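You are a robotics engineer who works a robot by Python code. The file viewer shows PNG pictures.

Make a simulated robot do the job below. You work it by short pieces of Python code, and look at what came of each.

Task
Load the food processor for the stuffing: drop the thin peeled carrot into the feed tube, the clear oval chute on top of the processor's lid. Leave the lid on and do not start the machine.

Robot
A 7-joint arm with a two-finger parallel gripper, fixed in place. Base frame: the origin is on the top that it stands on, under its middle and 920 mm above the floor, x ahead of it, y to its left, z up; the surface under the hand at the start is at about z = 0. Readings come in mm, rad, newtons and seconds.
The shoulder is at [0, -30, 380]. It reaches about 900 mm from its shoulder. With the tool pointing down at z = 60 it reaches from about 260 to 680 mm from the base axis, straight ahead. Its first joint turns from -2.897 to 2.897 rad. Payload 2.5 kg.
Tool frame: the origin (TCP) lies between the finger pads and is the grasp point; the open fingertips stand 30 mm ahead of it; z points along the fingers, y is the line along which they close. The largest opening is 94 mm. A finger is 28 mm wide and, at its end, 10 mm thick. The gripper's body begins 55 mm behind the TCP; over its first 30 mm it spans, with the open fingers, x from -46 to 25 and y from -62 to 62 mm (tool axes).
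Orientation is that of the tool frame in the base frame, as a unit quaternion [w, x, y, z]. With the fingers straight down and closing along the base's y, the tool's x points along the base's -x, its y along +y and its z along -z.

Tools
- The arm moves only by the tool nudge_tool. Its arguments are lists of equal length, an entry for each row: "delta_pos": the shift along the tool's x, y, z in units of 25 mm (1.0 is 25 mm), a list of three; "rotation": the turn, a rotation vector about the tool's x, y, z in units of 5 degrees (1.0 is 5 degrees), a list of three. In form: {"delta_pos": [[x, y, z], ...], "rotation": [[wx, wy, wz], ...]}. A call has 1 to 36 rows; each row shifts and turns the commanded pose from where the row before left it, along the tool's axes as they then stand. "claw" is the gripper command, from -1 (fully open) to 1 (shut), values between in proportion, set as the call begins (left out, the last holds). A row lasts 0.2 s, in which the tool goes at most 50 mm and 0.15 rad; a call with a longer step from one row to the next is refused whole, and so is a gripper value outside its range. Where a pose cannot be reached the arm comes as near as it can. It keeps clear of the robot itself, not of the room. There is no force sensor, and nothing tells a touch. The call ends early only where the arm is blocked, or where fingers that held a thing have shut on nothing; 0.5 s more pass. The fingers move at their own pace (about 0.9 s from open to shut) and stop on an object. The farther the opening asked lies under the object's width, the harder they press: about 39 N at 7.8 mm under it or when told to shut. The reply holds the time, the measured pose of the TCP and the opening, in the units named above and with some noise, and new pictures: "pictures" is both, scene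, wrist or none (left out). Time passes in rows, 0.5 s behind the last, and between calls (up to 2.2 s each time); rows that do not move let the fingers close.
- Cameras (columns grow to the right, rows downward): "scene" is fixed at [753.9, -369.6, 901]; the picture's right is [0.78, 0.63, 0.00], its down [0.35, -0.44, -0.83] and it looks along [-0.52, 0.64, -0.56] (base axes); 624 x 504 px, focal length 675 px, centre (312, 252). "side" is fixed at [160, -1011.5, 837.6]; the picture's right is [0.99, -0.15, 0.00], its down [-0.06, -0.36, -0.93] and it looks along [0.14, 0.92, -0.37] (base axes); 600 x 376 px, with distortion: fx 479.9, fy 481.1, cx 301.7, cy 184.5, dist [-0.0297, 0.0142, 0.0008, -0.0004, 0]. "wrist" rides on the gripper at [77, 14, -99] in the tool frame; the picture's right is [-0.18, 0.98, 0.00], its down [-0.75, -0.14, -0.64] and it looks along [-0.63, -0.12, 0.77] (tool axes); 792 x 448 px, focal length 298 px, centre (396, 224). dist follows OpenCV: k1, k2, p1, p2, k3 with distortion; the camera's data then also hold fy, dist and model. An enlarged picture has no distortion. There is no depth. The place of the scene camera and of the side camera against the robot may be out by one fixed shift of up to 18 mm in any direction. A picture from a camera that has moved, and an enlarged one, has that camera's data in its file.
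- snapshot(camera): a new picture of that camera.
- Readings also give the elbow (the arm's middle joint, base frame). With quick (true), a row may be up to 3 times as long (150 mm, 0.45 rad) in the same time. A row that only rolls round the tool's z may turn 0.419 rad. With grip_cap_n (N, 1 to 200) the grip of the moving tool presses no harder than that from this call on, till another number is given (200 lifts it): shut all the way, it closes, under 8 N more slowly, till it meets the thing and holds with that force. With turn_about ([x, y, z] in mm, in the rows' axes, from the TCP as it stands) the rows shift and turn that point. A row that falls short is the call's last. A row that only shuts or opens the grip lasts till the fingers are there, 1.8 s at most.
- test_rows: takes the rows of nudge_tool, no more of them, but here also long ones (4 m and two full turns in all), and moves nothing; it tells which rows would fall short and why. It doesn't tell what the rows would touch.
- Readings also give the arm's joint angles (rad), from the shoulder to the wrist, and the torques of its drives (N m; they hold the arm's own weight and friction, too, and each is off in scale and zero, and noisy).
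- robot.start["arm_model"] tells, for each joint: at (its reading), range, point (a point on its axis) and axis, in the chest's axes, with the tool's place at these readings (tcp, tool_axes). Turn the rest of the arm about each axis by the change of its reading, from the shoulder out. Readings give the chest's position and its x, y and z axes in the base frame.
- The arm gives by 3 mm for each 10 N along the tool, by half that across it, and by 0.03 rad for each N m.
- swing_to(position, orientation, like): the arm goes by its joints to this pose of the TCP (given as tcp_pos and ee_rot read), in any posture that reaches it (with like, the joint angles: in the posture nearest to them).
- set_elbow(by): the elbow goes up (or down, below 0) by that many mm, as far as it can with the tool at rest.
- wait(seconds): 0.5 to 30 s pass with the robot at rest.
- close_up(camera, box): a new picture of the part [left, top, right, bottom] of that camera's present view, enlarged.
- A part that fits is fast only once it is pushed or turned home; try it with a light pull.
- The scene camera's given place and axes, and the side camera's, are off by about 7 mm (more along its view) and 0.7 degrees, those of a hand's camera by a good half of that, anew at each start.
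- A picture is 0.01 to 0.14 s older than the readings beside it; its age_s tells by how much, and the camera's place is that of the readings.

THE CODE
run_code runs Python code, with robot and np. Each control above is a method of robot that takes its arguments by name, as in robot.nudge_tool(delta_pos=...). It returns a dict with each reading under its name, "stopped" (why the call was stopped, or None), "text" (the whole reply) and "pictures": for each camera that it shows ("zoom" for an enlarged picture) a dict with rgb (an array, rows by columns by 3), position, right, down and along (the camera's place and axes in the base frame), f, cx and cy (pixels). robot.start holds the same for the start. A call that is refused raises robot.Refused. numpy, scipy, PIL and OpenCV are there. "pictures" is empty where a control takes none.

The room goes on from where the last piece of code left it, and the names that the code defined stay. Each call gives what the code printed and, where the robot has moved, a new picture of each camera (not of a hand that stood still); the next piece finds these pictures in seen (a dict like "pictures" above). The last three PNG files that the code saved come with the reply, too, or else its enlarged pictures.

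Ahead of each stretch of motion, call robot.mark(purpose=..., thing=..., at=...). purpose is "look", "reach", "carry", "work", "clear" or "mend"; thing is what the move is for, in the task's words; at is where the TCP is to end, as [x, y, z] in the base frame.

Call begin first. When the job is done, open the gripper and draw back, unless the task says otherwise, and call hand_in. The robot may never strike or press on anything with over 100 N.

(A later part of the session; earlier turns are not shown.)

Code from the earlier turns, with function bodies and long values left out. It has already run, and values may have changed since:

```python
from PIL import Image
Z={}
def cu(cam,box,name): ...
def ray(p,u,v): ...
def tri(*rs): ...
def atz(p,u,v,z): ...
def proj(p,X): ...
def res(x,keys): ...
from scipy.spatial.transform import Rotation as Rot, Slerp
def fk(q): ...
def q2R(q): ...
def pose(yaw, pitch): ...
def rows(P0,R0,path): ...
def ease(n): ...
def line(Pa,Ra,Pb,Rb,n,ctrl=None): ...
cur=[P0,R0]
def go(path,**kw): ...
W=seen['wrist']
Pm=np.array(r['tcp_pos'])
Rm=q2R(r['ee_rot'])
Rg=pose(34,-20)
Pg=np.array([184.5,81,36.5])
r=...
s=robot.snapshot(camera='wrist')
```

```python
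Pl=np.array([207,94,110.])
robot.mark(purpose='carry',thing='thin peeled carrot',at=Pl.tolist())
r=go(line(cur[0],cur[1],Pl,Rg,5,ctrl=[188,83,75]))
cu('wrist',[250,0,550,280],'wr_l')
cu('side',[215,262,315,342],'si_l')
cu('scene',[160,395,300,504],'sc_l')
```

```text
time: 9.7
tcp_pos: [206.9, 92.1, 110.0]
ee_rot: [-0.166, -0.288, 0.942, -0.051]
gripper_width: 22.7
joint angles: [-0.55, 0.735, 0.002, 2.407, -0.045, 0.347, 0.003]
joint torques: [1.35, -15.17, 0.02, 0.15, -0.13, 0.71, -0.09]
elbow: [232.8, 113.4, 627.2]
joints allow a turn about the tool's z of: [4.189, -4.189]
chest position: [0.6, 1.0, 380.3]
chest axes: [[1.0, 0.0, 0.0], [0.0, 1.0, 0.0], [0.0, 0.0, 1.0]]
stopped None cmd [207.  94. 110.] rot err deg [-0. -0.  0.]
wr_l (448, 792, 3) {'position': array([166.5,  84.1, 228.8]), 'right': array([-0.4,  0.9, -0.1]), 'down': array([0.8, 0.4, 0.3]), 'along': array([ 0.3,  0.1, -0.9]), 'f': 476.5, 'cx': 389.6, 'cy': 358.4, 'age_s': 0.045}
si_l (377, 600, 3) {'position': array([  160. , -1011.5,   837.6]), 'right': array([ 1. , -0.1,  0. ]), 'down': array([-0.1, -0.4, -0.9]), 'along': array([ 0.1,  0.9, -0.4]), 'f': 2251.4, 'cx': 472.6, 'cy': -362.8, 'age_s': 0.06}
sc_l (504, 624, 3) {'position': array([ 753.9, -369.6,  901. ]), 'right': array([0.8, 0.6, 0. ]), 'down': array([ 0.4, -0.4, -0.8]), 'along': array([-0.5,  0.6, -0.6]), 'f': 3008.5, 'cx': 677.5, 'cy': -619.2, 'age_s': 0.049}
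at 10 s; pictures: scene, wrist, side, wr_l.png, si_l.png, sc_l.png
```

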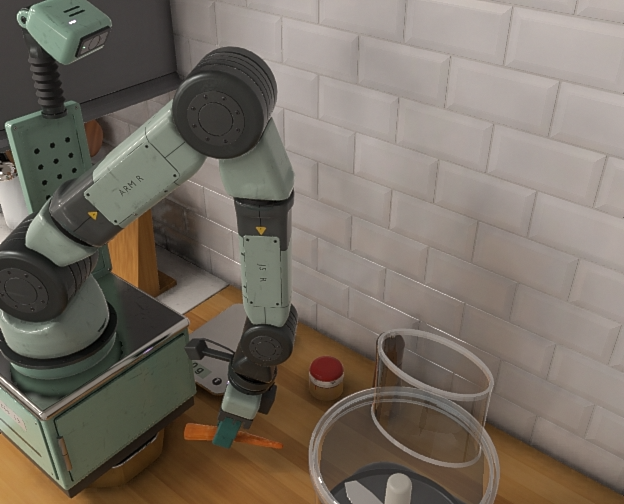

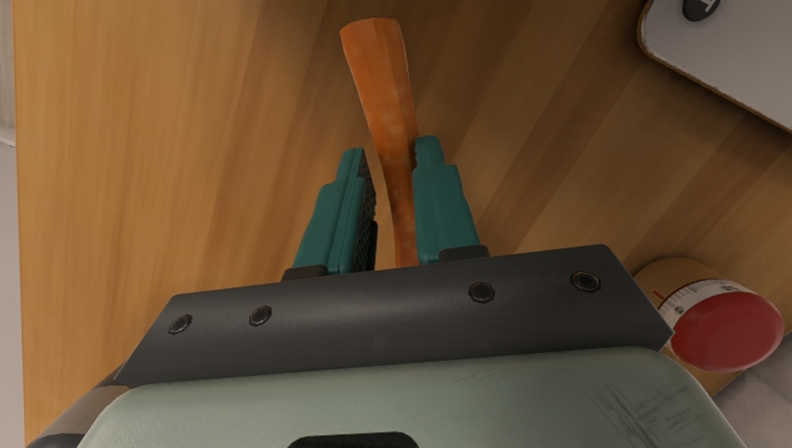

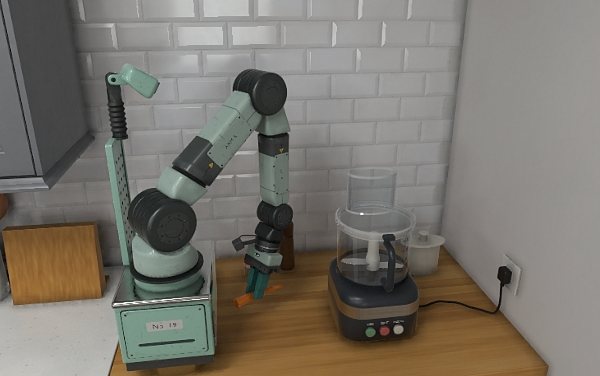

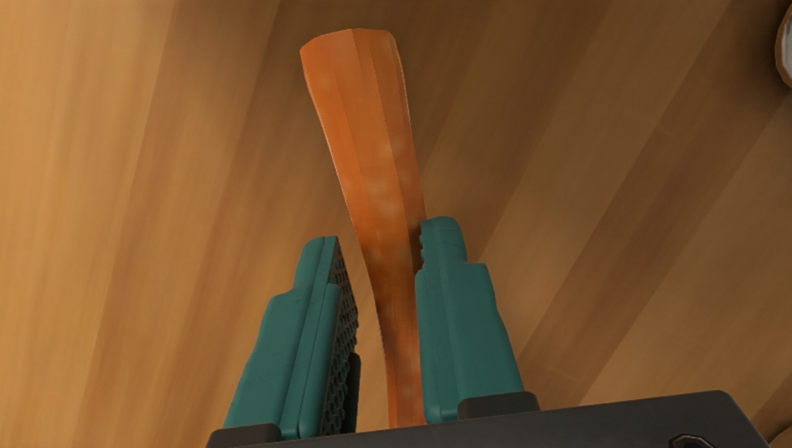

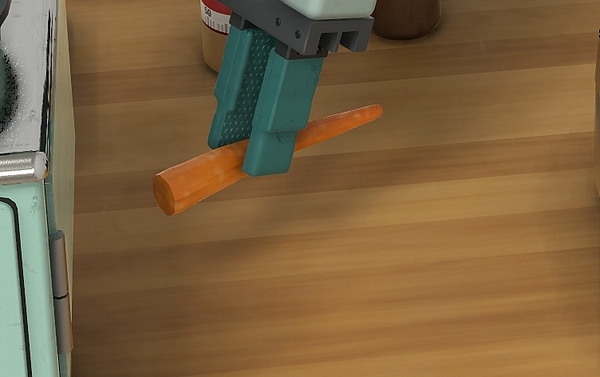

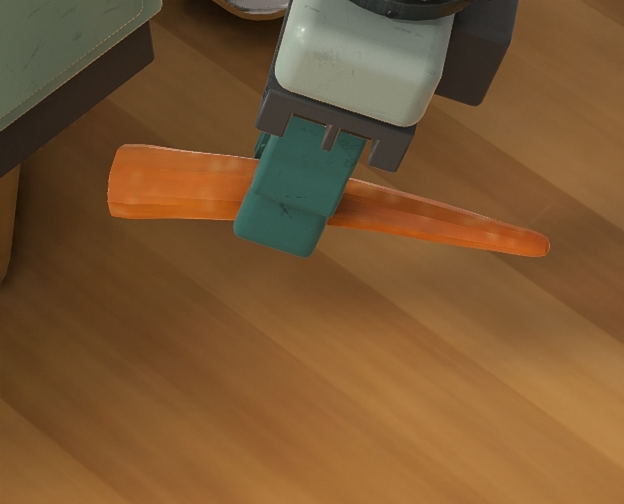

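```python
thick_t=np.array([62,-3,47.6]);tip_t=np.array([-87,-11,3.]);com_t=np.array([12,-1,31.])
tube=np.array([518,116,407.])
Rd=pose(10,66)
off=Rd@com_t
Ph=np.array([tube[0]-off[0],tube[1]-off[1],517.])
def bez(Pa,c1,c2,Pb,ya,yb,pa,pb,n):
    out=[]
    t=np.arange(1,n+1)/n
    v=np.minimum(1,np.minimum((t-.5/n)/.2,(1-t+.5/n)/.3));S=np.cumsum(v)/v.sum()
    for s in S:
        P=(1-s)**3*Pa+3*s*(1-s)**2*np.array(c1)+3*s*s*(1-s)*np.array(c2)+s**3*Pb
        w=s**1.5
        out.append((P,pose(ya+(yb-ya)*w,pa+(pb-pa)*w)))
    return out
path=bez(cur[0],[255,118,340],[330,112,560],Ph,34,10,-20,66,24)
def dcyl(X,c,rad,top):
    h=max(0,np.linalg.norm(X[:2]-c)-rad);return np.hypot(h,max(0,X[2]-top))
for P,R in path:
    pts=[P+R@p for p in (thick_t,tip_t,np.array([0,0,30]),np.array([85,14,-108]),np.array([-46,0,-70]))]
    w=P-205*R[:,2]
    print(P,[round(min(dcyl(X,tube[:2],70,409),dcyl(X,[518,72],112,315))) for X in pts],'wrist',round(np.linalg.norm(w-[0,-30,380])),'cam',pts[3])
rw=rows(cur[0],cur[1],path)
print(np.max(np.linalg.norm(rw['delta_pos'],axis=1))*25,np.radians(np.max(np.linalg.norm(rw['rotation'],axis=1))*5))
print(robot.test_rows(**rw)['text'])
```

```text
[207.8  94.4 114. ] [259, 132, 207, 242, 149] wrist 321 cam [164.3  82.  244.5]
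[210.4  95.6 125.9] [256, 130, 205, 240, 147] wrist 320 cam [166.4  82.9 256.3]
[214.7  97.5 145.8] [252, 126, 200, 237, 144] wrist 319 cam [169.3  84.  275.6]
[221.1  99.9 173.4] [245, 119, 193, 233, 139] wrist 318 cam [172.9  85.  302. ]
[229.7 102.6 208.4] [236, 110, 184, 230, 132] wrist 320 cam [177.1  85.5 335. ]
[239.6 105.1 244.9] [225, 100, 173, 231, 125] wrist 325 cam [181.2  85.3 368.5]
[250.2 107.1 280.2] [213, 89, 162, 237, 120] wrist 333 cam [185.2  84.6 400.1]
[261.6 108.8 314.2] [200, 78, 149, 245, 126] wrist 343 cam [189.4  83.6 429.3]
[273.8 110.1 346.5] [186, 71, 136, 255, 134] wrist 355 cam [194.   82.4 455.9]
[287.  111.1 377. ] [170, 81, 125, 260, 131] wrist 367 cam [199.2  81.4 479.4]
[301.1 111.9 405.2] [156, 67, 121, 261, 136] wrist 379 cam [205.3  80.6 499.7]
[316.4 112.4 431.1] [145, 65, 124, 261, 146] wrist 390 cam [212.5  80.1 516.3]
[332.7 112.7 454.3] [135, 79, 108, 259, 159] wrist 399 cam [221.1  80.2 529. ]
[350.2 112.9 474.5] [128, 101, 94, 254, 171] wrist 406 cam [231.5  81.  537.5]
[369.  113.  491.5] [107, 124, 86, 245, 182] wrist 411 cam [244.   82.5 541.7]
[389.1 112.9 505.1] [82, 145, 83, 232, 191] wrist 412 cam [258.8  84.8 541.4]
[410.5 112.9 514.9] [57, 163, 86, 215, 195] wrist 411 cam [276.4  87.8 536.4]
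[431.1 112.8 520.4] [40, 175, 92, 195, 196] wrist 408 cam [294.9  91.3 527.7]
[449.5 112.8 522.3] [35, 182, 96, 174, 194] wrist 404 cam [312.7  94.6 517.4]
[465.3 112.8 522. ] [35, 185, 97, 155, 190] wrist 401 cam [328.8  97.7 506.8]
[477.9 112.8 520.5] [34, 187, 97, 138, 186] wrist 399 cam [342.3 100.2 497.2]
[487.2 112.9 518.8] [33, 187, 97, 125, 182] wrist 397 cam [352.6 102.  489.7]
[492.8 112.9 517.5] [32, 186, 96, 117, 179] wrist 397 cam [358.9 103.2 484.9]
[494.7 112.9 517. ] [32, 186, 96, 115, 178] wrist 396 cam [361.1 103.6 483.3]
37.8699637574989 0.11487544070587187
every row is in reach
at 10 s; pictures: scene, wrist, side
```

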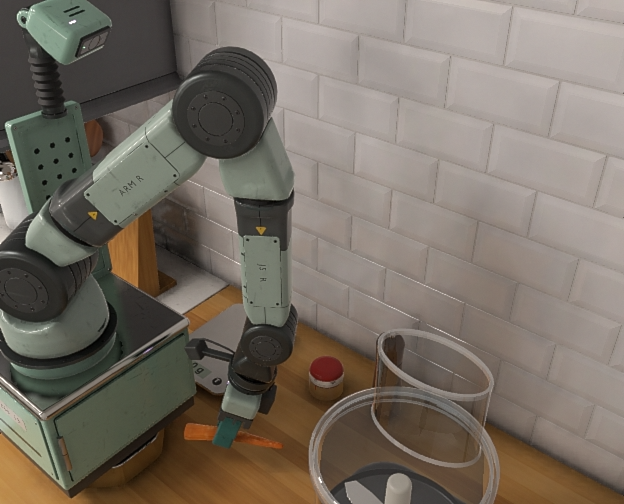

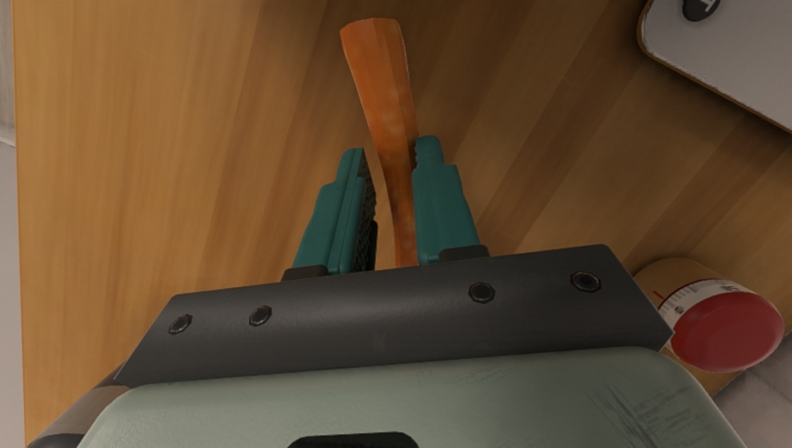

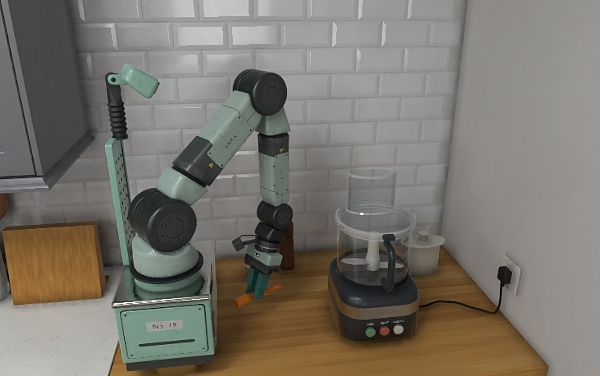

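```python
Rd=pose(16,71)
off=Rd@com_t
Ph=np.array([tube[0]-off[0],tube[1]-off[1]+1,514.])
def bez2(Pa,c1,c2,Pb,ya,pa,pb,n):
    out=[]
    t=np.arange(1,n+1)/n
    v=np.minimum(1,np.minimum((t-.5/n)/.2,(1-t+.5/n)/.3));S=np.cumsum(v)/v.sum()
    az=lambda P:np.degrees(np.arctan2(P[1]+28.5,P[0]))
    for s in S:
        P=(1-s)**3*Pa+3*s*(1-s)**2*np.array(c1)+3*s*s*(1-s)*np.array(c2)+s**3*Pb
        w=s**1.5
        out.append((P,pose(az(P)+(ya-az(Pa))*max(0,1-2*s),pa+(pb-pa)*w)))
    return out
path=bez2(cur[0],[255,116,340],[330,112,555],Ph,34,-20,71,23)
print([round(min(min(dcyl(X,tube[:2],70,409),dcyl(X,[518,72],112,315)) for X in [P+R@p for p in (thick_t,tip_t,np.array([0,0,30]),np.array([85,14,-108]))])) for P,R in path])
rw=rows(cur[0],cur[1],path)
print(np.max(np.linalg.norm(rw['delta_pos'],axis=1))*25,np.radians(np.max(np.linalg.norm(rw['rotation'],axis=1))*5))
t=robot.test_rows(**rw)['text'];print(t)
if t.startswith('every row'):
    robot.mark(purpose='carry',thing='thin peeled carrot',at=Ph.tolist())
    r=go(path)
    cu('scene',[350,210,520,420],'sc_h')
    cu('side',[310,95,430,220],'si_h')
```

```text
[132, 129, 125, 117, 107, 96, 84, 72, 72, 74, 63, 72, 92, 87, 81, 59, 37, 32, 33, 33, 32, 31, 31]
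39.02111636814281 0.12201661158591812
every row is in reach
time: 12.1
tcp_pos: [291.1, 109.1, 385.2]
ee_rot: [0.055, -0.224, 0.973, 0.014]
gripper_width: 0.1
joint angles: [-0.452, -0.063, -0.01, 2.255, 0.003, 0.838, -0.012]
joint torques: [0.59, -7.09, 0.59, -5.49, -0.12, -0.03, -0.02]
elbow: [14.0, -24.0, 747.2]
joints allow a turn about the tool's z of: [2.967, -2.967]
chest position: [0.6, 1.0, 380.3]
chest axes: [[1.0, 0.0, 0.0], [0.0, 1.0, 0.0], [0.0, 0.0, 1.0]]
stopped in row 10: the held thing left the tool; the commanded pose is now the measured one
stopped stopped in row 10: the held thing left the tool; the commanded pose is now the measured one cmd [493.3 111.  514. ] rot err deg [-22.9  60.4   9.1]
sc_h (504, 624, 3) {'position': array([ 753.9, -369.6,  901. ]), 'right': array([0.8, 0.6, 0. ]), 'down': array([ 0.4, -0.4, -0.8]), 'along': array([-0.5,  0.6, -0.6]), 'f': 1620.0, 'cx': 16.8, 'cy': 100.8, 'age_s': 0.062}
si_h (377, 600, 3) {'position': array([  160. , -1011.5,   837.6]), 'right': array([ 1. , -0.1,  0. ]), 'down': array([-0.1, -0.4, -0.9]), 'along': array([ 0.1,  0.9, -0.4]), 'f': 1444.1, 'cx': 93.6, 'cy': 269.7, 'age_s': 0.064}
at 12 s; pictures: scene, wrist, side, sc_h.png, si_h.png
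```

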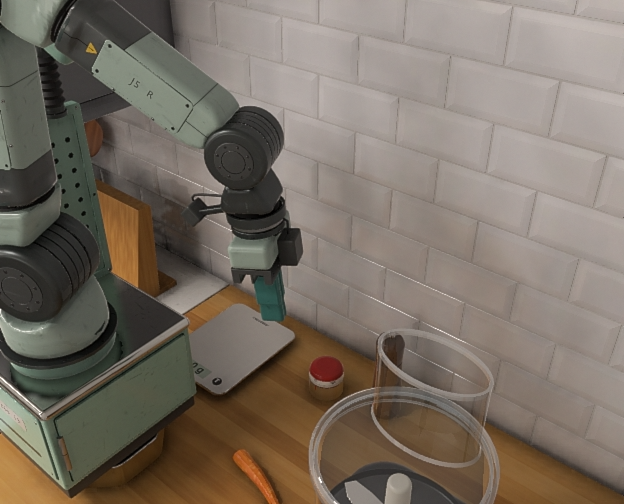

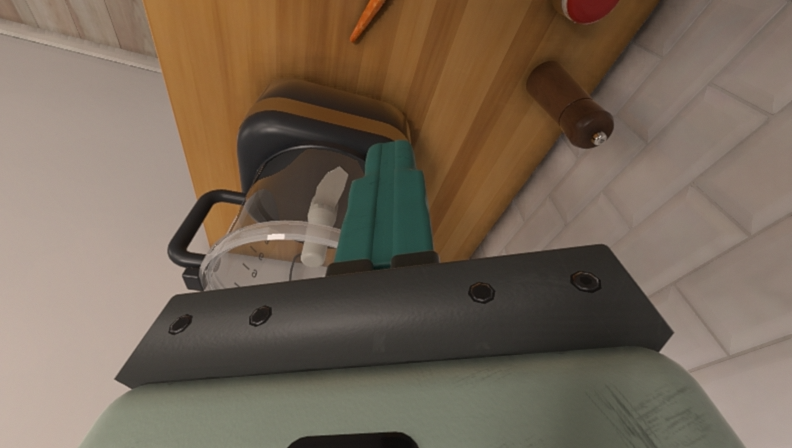

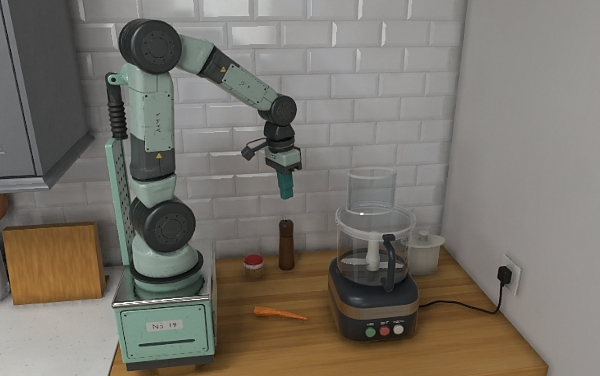

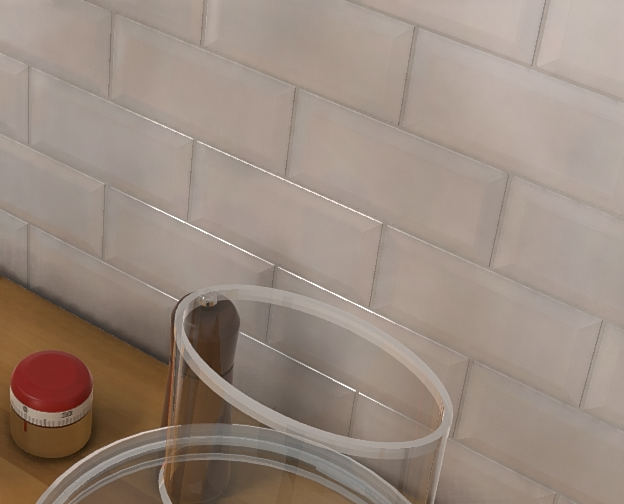

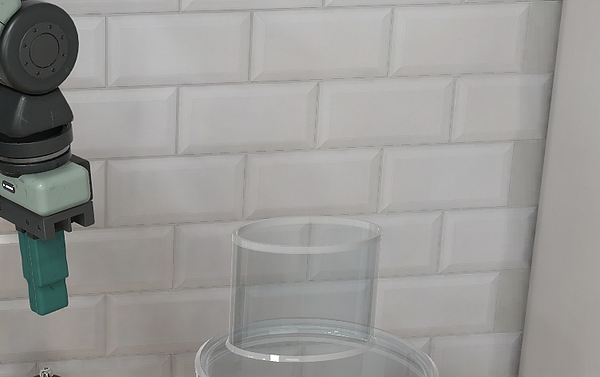

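```python
cur[0]=np.array(r['tcp_pos']);cur[1]=q2R(r['ee_rot'])
cu('side',[240,290,320,340],'si_c2')
cu('scene',[205,430,305,504],'sc_c2')
cu('wrist',[310,0,450,80],'wr_c2')
```

```text
si_c2 (377, 600, 3) {'position': array([  160. , -1011.5,   837.6]), 'right': array([ 1. , -0.1,  0. ]), 'down': array([-0.1, -0.4, -0.9]), 'along': array([ 0.1,  0.9, -0.4]), 'f': 3590.6, 'cx': 462.5, 'cy': -787.6, 'age_s': 0.107}
sc_c2 (504, 624, 3) {'position': array([ 753.9, -369.6,  901. ]), 'right': array([0.8, 0.6, 0. ]), 'down': array([ 0.4, -0.4, -0.8]), 'along': array([-0.5,  0.6, -0.6]), 'f': 4211.9, 'cx': 667.7, 'cy': -1068.5, 'age_s': 0.095}
wr_c2 (448, 792, 3) {'position': array([207.5,  82.5, 475.7]), 'right': array([-0.3,  1. ,  0. ]), 'down': array([0.7, 0.2, 0.7]), 'along': array([ 0.7,  0.2, -0.7]), 'f': 1667.6, 'cx': 485.6, 'cy': 1254.4, 'age_s': 0.025}
at 12 s; pictures: si_c2.png, sc_c2.png, wr_c2.png
```

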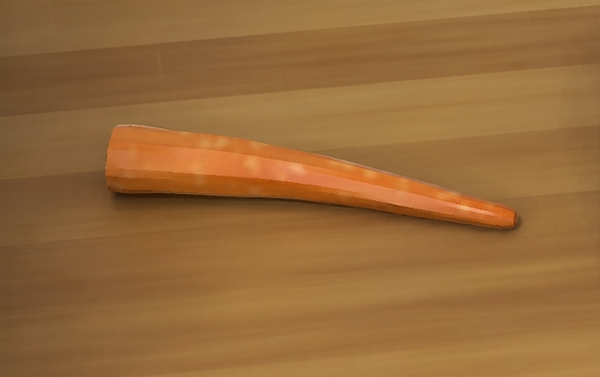

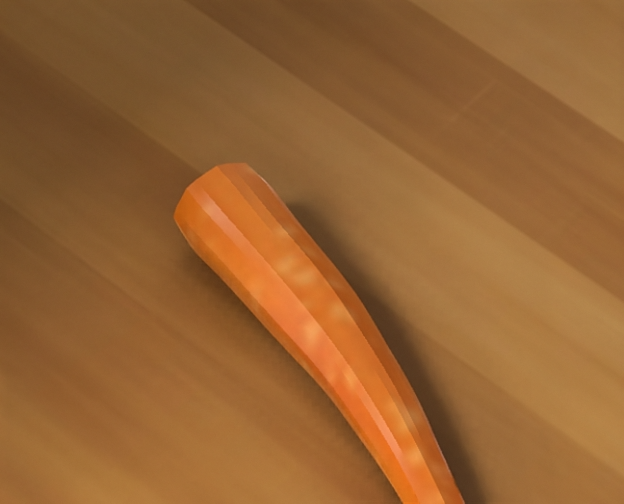

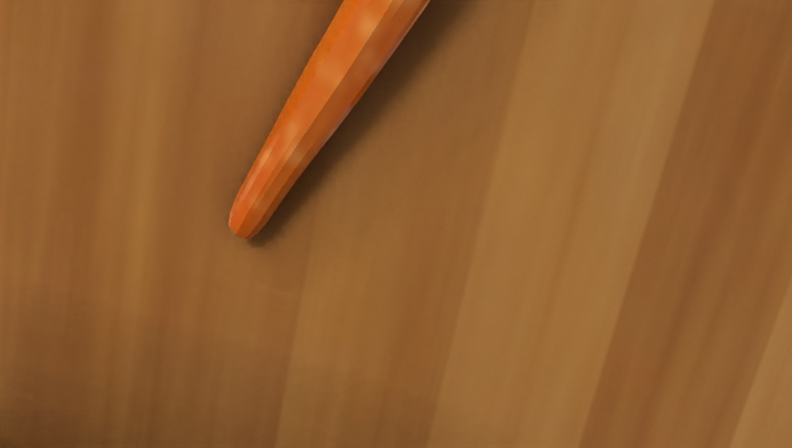

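```python
import cv2
for (u,v,z) in [(109,158,13.5),(170,162,12.5),(230,168,11),(290,176,10),(350,187,8.5),(430,202,6.5),(515,219,4)]:
    print('si',atz(Z['si_c2'],u,v,z))
print('wr tip',atz(Z['wr_c2'],243,230,4))
print('sc thick',atz(Z['sc_c2'],212,187,13.5),'(scene reads about +17,+4 off the wrist)')
a=Z['wr_g']['rgb'][:,270:500];b=Z['wr_l']['rgb'][:,270:500]
ga=cv2.cvtColor(a,cv2.COLOR_RGB2GRAY).astype(float);gb=cv2.cvtColor(b,cv2.COLOR_RGB2GRAY).astype(float)
def hp(g):
    g=np.log(g+5);h=cv2.GaussianBlur(g,(0,0),1)-cv2.GaussianBlur(g,(0,0),6);return np.clip(128+h*1200,0,255).astype(np.uint8)
ov=np.stack([hp(ga),hp(gb),hp(gb)],-1)
Image.fromarray(np.hstack([a,b,ov])).resize((1380,896)).save('cmp.png')
for pt in (0,5):
    R=pose(-27,pt)
    print(pt,robot.test_rows(**rows(cur[0],cur[1],[(np.array([250,108,100.]),R),(np.array([250,108,31.]),R)]))['text'])
```

```text
si [196.9 115.1  13.5]
si [219.3 110.6  12.5]
si [241.4 105.6  11. ]
si [263.1  98.8  10. ]
si [284.7  90.9   8.5]
si [313.2  80.2   6.5]
si [343.3  68.8   4. ]
wr tip [339.6  66.9   4. ]
sc thick [209.5 116.5  13.5] (scene reads about +17,+4 off the wrist)
0 every row is in reach
5 every row is in reach
at 12 s; pictures: scene, wrist, side, cmp.png
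```

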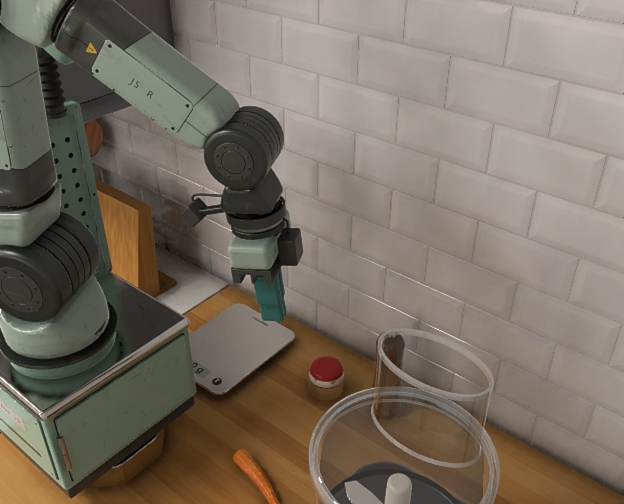

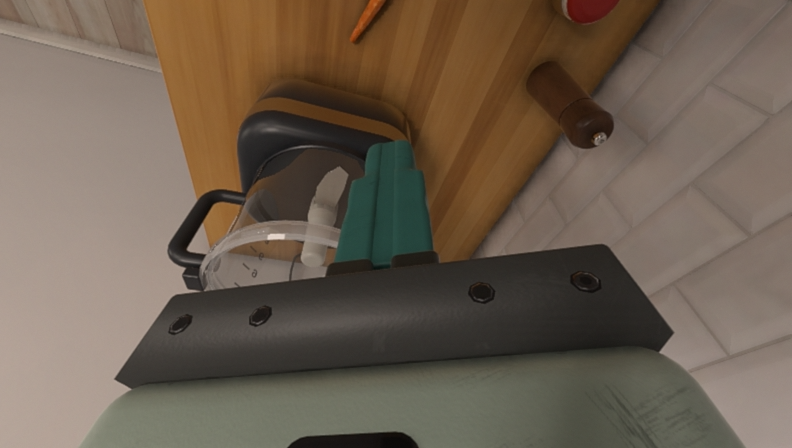

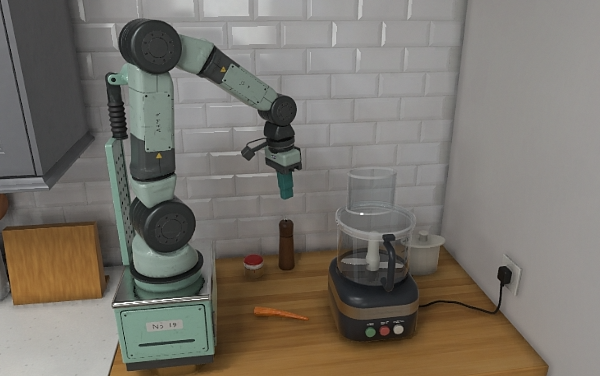

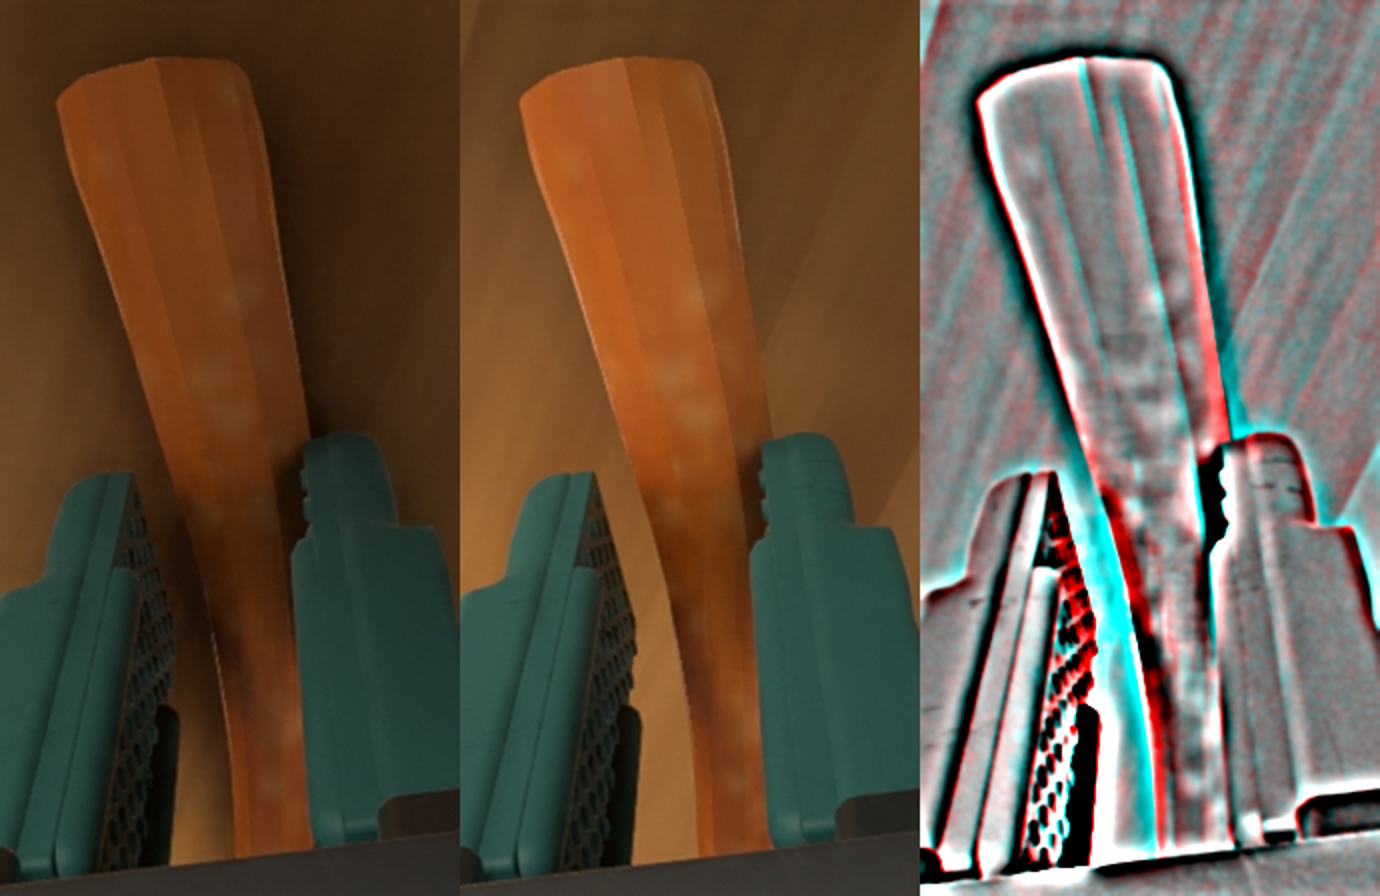

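```python
def go(path,**kw):
    r=robot.nudge_tool(**rows(cur[0],cur[1],path),**kw)
    cur[0],cur[1]=path[-1]
    if r['stopped']: cur[0],cur[1]=np.array(r['tcp_pos']),q2R(r['ee_rot'])
    print(r['text']);print('stopped',r['stopped'],'cmd',cur[0],'rot err deg',np.degrees(Rot.from_matrix(q2R(r['ee_rot'])@cur[1].T).as_rotvec()))
    return r
Rg=pose(-15.5,0);Ppre=np.array([240.5,102,80.])
path=line(cur[0],cur[1],Ppre,Rg,12,ctrl=[250,104,230])
t=robot.test_rows(**rows(cur[0],cur[1],path))['text'];print(t)
if t.startswith('every row'):
    robot.mark(purpose='mend',thing='thin peeled carrot',at=Ppre.tolist())
    r=go(path,claw=-0.3)
    cu('wrist',[250,0,550,260],'wr_p2')
    cu('side',[232,265,322,335],'si_p2')
    cu('scene',[190,400,310,504],'sc_p2')
```

```text
every row is in reach
time: 15.1
tcp_pos: [239.3, 102.1, 79.5]
ee_rot: [-0.001, 0.134, 0.991, -0.001]
gripper_width: 60.6
joint angles: [-0.48, 0.792, 0.026, 2.503, 0.119, -0.154, 0.648]
joint torques: [0.8, -14.67, 0.04, 0.75, 0.04, 0.12, 0.0]
elbow: [252.0, 103.3, 611.2]
joints allow a turn about the tool's z of: [3.665, -5.411]
chest position: [0.6, 1.0, 380.3]
chest axes: [[1.0, 0.0, 0.0], [0.0, 1.0, 0.0], [0.0, 0.0, 1.0]]
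stopped None cmd [240.5 102.   80. ] rot err deg [-0.1  0.1  0.1]
wr_p2 (448, 792, 3) {'position': array([170.5, 136.7, 178.3]), 'right': array([ 0.4,  0.9, -0. ]), 'down': array([ 0.7, -0.3,  0.6]), 'along': array([ 0.6, -0.3, -0.8]), 'f': 513.1, 'cx': 389.1, 'cy': 386.0, 'age_s': 0.052}
si_p2 (377, 600, 3) {'position': array([  160. , -1011.5,   837.6]), 'right': array([ 1. , -0.1,  0. ]), 'down': array([-0.1, -0.4, -0.9]), 'along': array([ 0.1,  0.9, -0.4]), 'f': 2576.3, 'cx': 433.0, 'cy': -431.5, 'age_s': 0.067}
sc_p2 (504, 624, 3) {'position': array([ 753.9, -369.6,  901. ]), 'right': array([0.8, 0.6, 0. ]), 'down': array([ 0.4, -0.4, -0.8]), 'along': array([-0.5,  0.6, -0.6]), 'f': 3271.1, 'cx': 612.5, 'cy': -717.2, 'age_s': 0.056}
at 15 s; pictures: scene, wrist, side, wr_p2.png, si_p2.png, sc_p2.png
```

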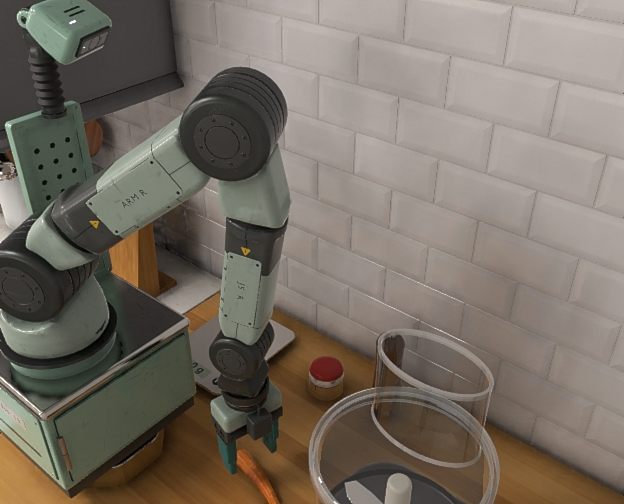

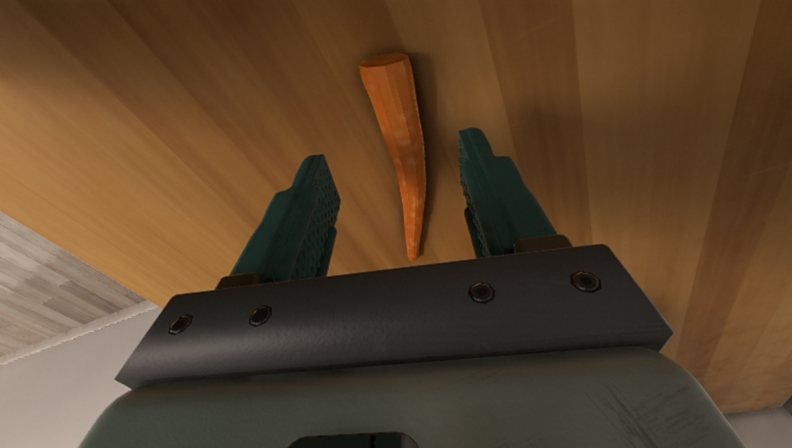

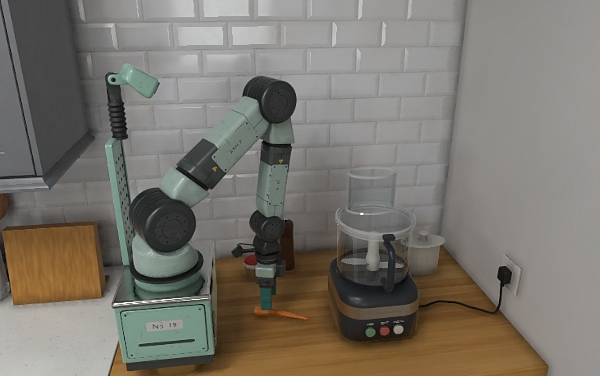

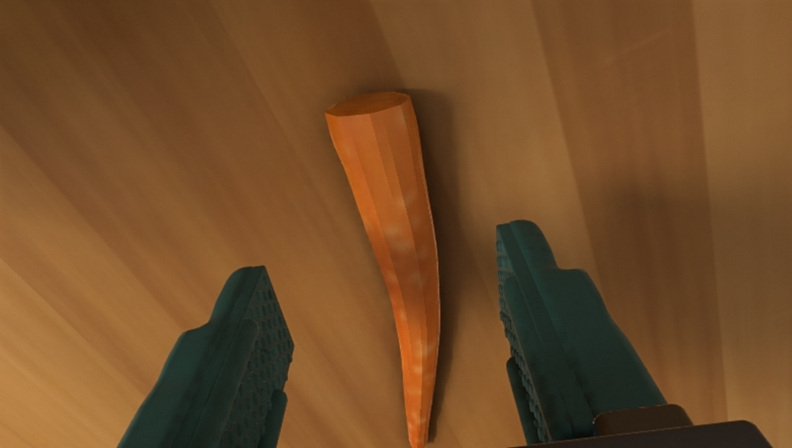

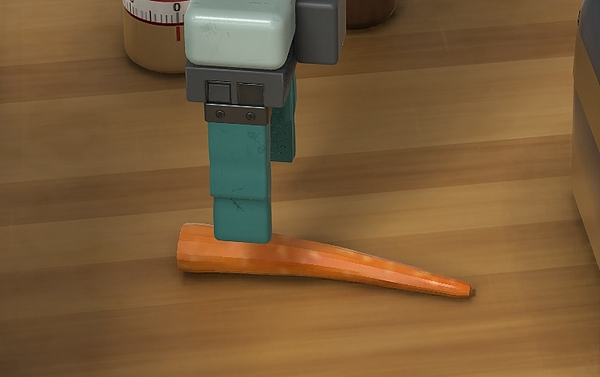

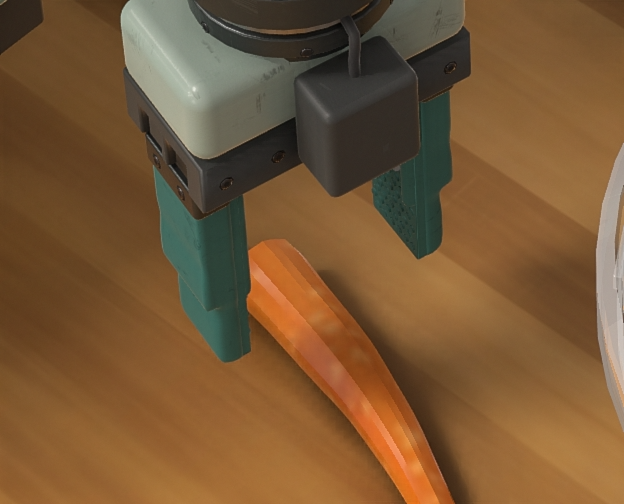

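```python
Pm=np.array(r['tcp_pos']);Rm=q2R(r['ee_rot'])
e_si=(np.array([243,241])-proj(Z['si_p2'],Pm+Rm@[0,-39,30])[0])/Z['si_p2']['f']
e=(np.array([[250,353],[418,260]])-proj(Z['sc_p2'],[Pm+Rm@[-13.5,-31,30],Pm+Rm@[-13.5,31,30]]));print(e)
e_sc=e.mean(0)/Z['sc_p2']['f']
print(e_si*1000,e_sc*1000)
def fix(p,e):
    q=dict(p);q['cx']=p['cx']+e[0]*p['f'];q['cy']=p['cy']+e[1]*p['f'];return q
X,er=tri(ray(fix(Z['si_c2'],e_si),109,158),ray(fix(Z['sc_c2'],e_sc),222,205))
print('thick',X,er,Rm.T@(X-Pm))
for (u,v,z) in [(369,104,13.5),(385,170,12.5),(400,225,11.5),(411,270,10.5),(418,320,9),(418,445,4)]:
    X=atz(Z['wr_p2'],u,v,z);print('wr',X,Rm.T@(X-Pm))
for (u,v,z) in [(109,158,13.5),(170,162,12.5),(230,168,11),(290,176,10),(515,219,4)]:
    X=atz(fix(Z['si_c2'],e_si),u,v,z);print('si',X,Rm.T@(X-Pm))
for (u,v,z) in [(222,205,13.5),(275,260,12.5),(325,320,11),(368,385,10)]:
    X=atz(fix(Z['sc_c2'],e_sc),u,v,z);print('sc',X,Rm.T@(X-Pm))
```

```text
[[25.1 18.3]
 [26.2 18. ]]
[-1.4 -0.5] [7.8 5.6]
thick [199.7 117.3   9.5] [1.4, 1.4] [42.1  4.3 70.1]
wr [196.8 117.3  13.5] [44.9  3.5 66.1]
wr [215.4 113.2  12.5] [25.9  4.5 67. ]
wr [233.8 109.8  11.5] [ 7.2  6.1 68. ]
wr [251.  106.1  10.5] [-10.3   7.1  69. ]
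wr [272.3  99.4   9. ] [-32.6   6.4  70.4]
wr [341.   69.2   4. ] [-106.9   -4.5   75.3]
si [198.7 113.7  13.5] [42.1  0.6 66.1]
si [221.2 109.2  12.5] [19.3  2.2 67. ]
si [243.2 104.2  11. ] [-3.3  3.2 68.5]
si [264.9  97.4  10. ] [-26.1   2.4  69.5]
si [345.   67.5   4. ] [-111.3   -5.1   75.3]
sc [203.6 113.9  13.5] [37.5  2.1 66.1]
sc [225.8 110.5  12.5] [15.1  4.7 67. ]
sc [247.7 105.8  11. ] [-7.3  5.9 68.5]
sc [268.9  98.7  10. ] [-29.6   4.8  69.4]
at 15 s; pictures: none, as the robot has not moved
```

```python
Pg=cur[0]+Rg@np.array([-4,2,0]);Pg[2]=31.2
robot.mark(purpose='mend',thing='thin peeled carrot',at=Pg.tolist())
r=go(line(cur[0],cur[1],Pg,Rg,5))
if r['stopped'] is None:
    r=go([(Pg,Rg)],claw=1,grip_cap_n=22)
cu('wrist',[250,0,550,280],'wr_g3')
cu('side',[240,285,320,335],'si_g3')
cu('scene',[205,425,305,504],'sc_g3')
```

```text
time: 16.5
tcp_pos: [244.4, 104.0, 33.0]
ee_rot: [-0.001, 0.134, 0.991, -0.001]
gripper_width: 60.6
joint angles: [-0.466, 0.955, 0.033, 2.428, 0.113, -0.239, 0.641]
joint torques: [0.99, -15.48, 0.35, 1.46, -0.07, 0.09, -0.04]
elbow: [285.8, 117.4, 561.6]
joints allow a turn about the tool's z of: [4.189, -5.585]
chest position: [0.6, 1.0, 380.3]
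chest axes: [[1.0, 0.0, 0.0], [0.0, 1.0, 0.0], [0.0, 0.0, 1.0]]
stopped None cmd [244.9 102.9  31.2] rot err deg [-0.1  0.1  0.1]
time: 18.4
tcp_pos: [244.4, 104.0, 32.9]
ee_rot: [-0.001, 0.134, 0.991, -0.001]
gripper_width: 24.2
joint angles: [-0.466, 0.955, 0.033, 2.428, 0.113, -0.239, 0.641]
joint torques: [1.07, -15.81, 0.54, 1.51, -0.09, 0.17, -0.03]
elbow: [285.8, 117.4, 561.6]
joints allow a turn about the tool's z of: [4.189, -5.585]
chest position: [0.6, 1.0, 380.3]
chest axes: [[1.0, 0.0, 0.0], [0.0, 1.0, 0.0], [0.0, 0.0, 1.0]]
stopped None cmd [244.9 102.9  31.2] rot err deg [-0.1  0.1  0.1]
wr_g3 (448, 792, 3) {'position': array([175.3, 137.1, 131.4]), 'right': array([ 0.4,  0.9, -0. ]), 'down': array([ 0.7, -0.3,  0.6]), 'along': array([ 0.6, -0.3, -0.8]), 'f': 476.5, 'cx': 389.6, 'cy': 358.4, 'age_s': 0.039}
si_g3 (377, 600, 3) {'position': array([  160. , -1011.5,   837.6]), 'right': array([ 1. , -0.1,  0. ]), 'down': array([-0.1, -0.4, -0.9]), 'along': array([ 0.1,  0.9, -0.4]), 'f': 3590.6, 'cx': 462.5, 'cy': -750.3, 'age_s': 0.088}
sc_g3 (504, 624, 3) {'position': array([ 753.9, -369.6,  901. ]), 'right': array([0.8, 0.6, 0. ]), 'down': array([ 0.4, -0.4, -0.8]), 'along': array([-0.5,  0.6, -0.6]), 'f': 4211.9, 'cx': 667.7, 'cy': -1068.5, 'age_s': 0.077}
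at 18 s; pictures: scene, wrist, side, wr_g3.png, si_g3.png, sc_g3.png
```

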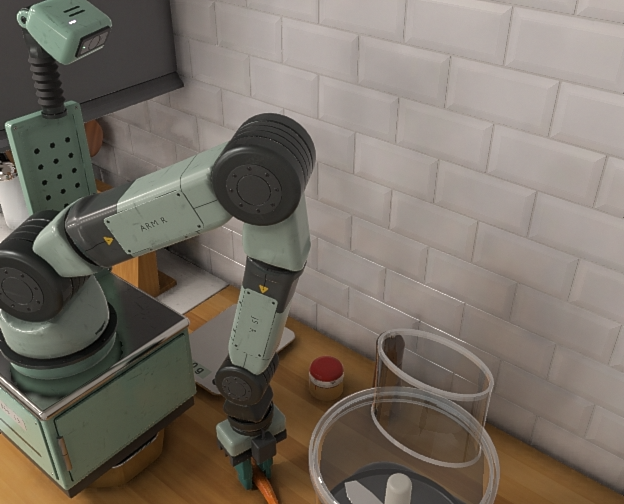

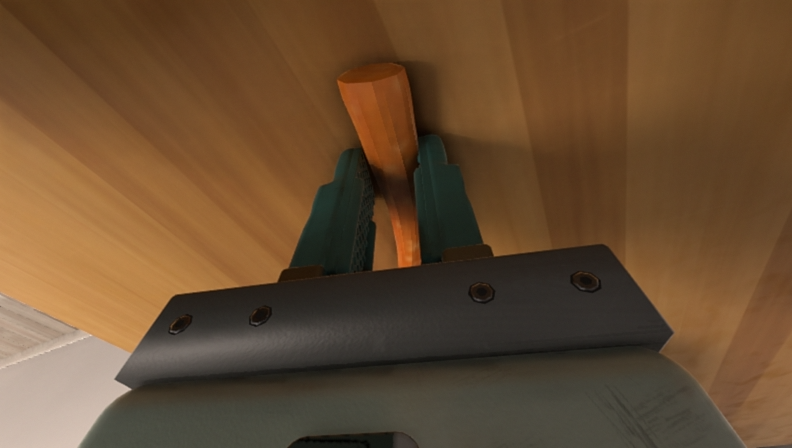

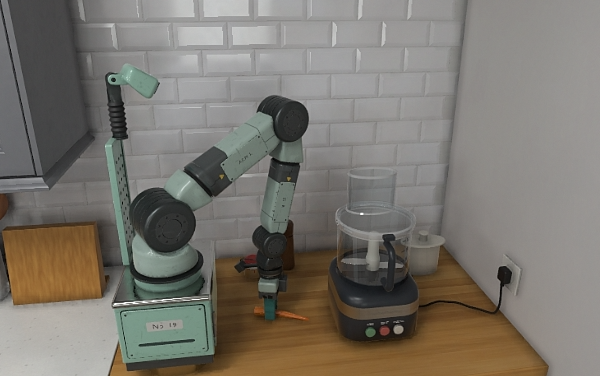

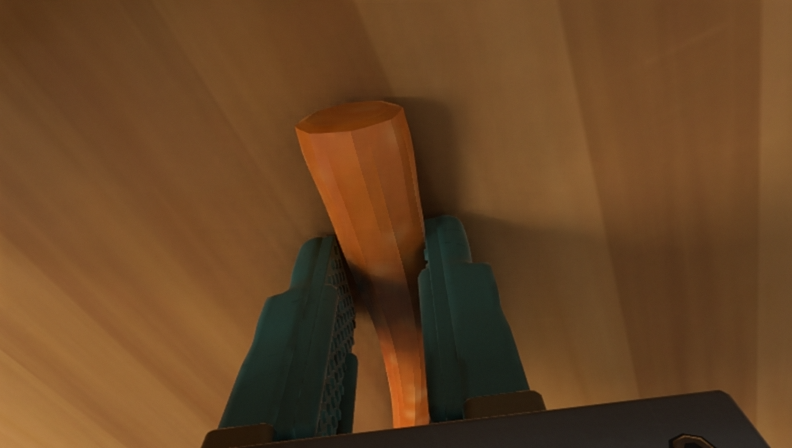

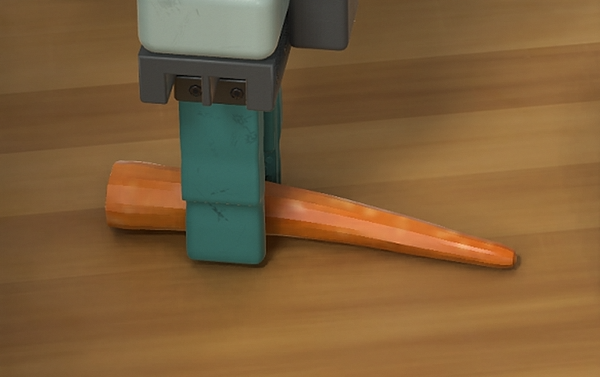

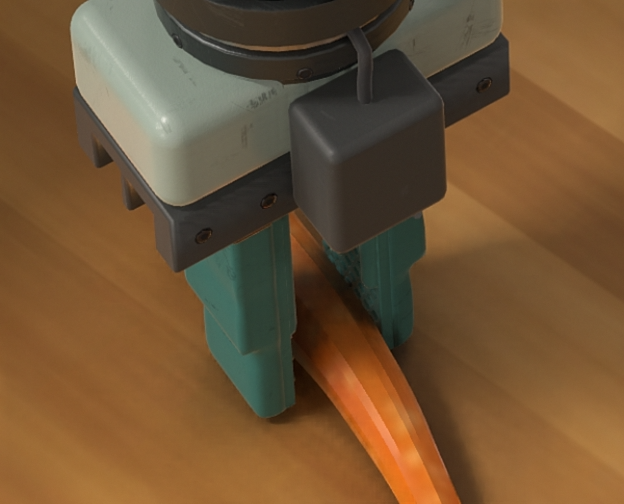

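```python
Pl=np.array([252,104,95.])
robot.mark(purpose='carry',thing='thin peeled carrot',at=Pl.tolist())
r=go(line(cur[0],cur[1],Pl,Rg,5,ctrl=[245,103,65]))
cu('wrist',[250,0,550,280],'wr_l3')
cu('side',[240,265,320,335],'si_l3')
def cmp(n1,n2):
    a=Z[n1]['rgb'][:,270:500];b=Z[n2]['rgb'][:,270:500]
    ga=cv2.cvtColor(a,cv2.COLOR_RGB2GRAY).astype(float);gb=cv2.cvtColor(b,cv2.COLOR_RGB2GRAY).astype(float)
    Image.fromarray(np.hstack([a,b,np.stack([hp(ga),hp(gb),hp(gb)],-1)])).resize((1380,896)).save('cmp.png')
cmp('wr_g3','wr_l3')
```

```text
time: 19.8
tcp_pos: [253.8, 101.6, 95.4]
ee_rot: [-0.001, 0.134, 0.991, -0.001]
gripper_width: 24.4
joint angles: [-0.471, 0.735, 0.012, 2.48, 0.12, -0.072, 0.627]
joint torques: [0.44, -14.95, 0.24, 0.82, -0.01, 0.16, -0.01]
elbow: [243.8, 91.0, 626.7]
joints allow a turn about the tool's z of: [3.84, -5.236]
chest position: [0.6, 1.0, 380.3]
chest axes: [[1.0, 0.0, 0.0], [0.0, 1.0, 0.0], [0.0, 0.0, 1.0]]
stopped None cmd [252. 104.  95.] rot err deg [-0.1  0.1  0.1]
wr_l3 (448, 792, 3) {'position': array([183.6, 136.6, 194.1]), 'right': array([ 0.4,  0.9, -0. ]), 'down': array([ 0.7, -0.3,  0.6]), 'along': array([ 0.6, -0.3, -0.8]), 'f': 476.5, 'cx': 389.6, 'cy': 358.4, 'age_s': 0.041}
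si_l3 (377, 600, 3) {'position': array([  160. , -1011.5,   837.6]), 'right': array([ 1. , -0.1,  0. ]), 'down': array([-0.1, -0.4, -0.9]), 'along': array([ 0.1,  0.9, -0.4]), 'f': 2576.3, 'cx': 416.6, 'cy': -431.5, 'age_s': 0.09}
at 20 s; pictures: scene, wrist, side, wr_l3.png, si_l3.png, cmp.png
```

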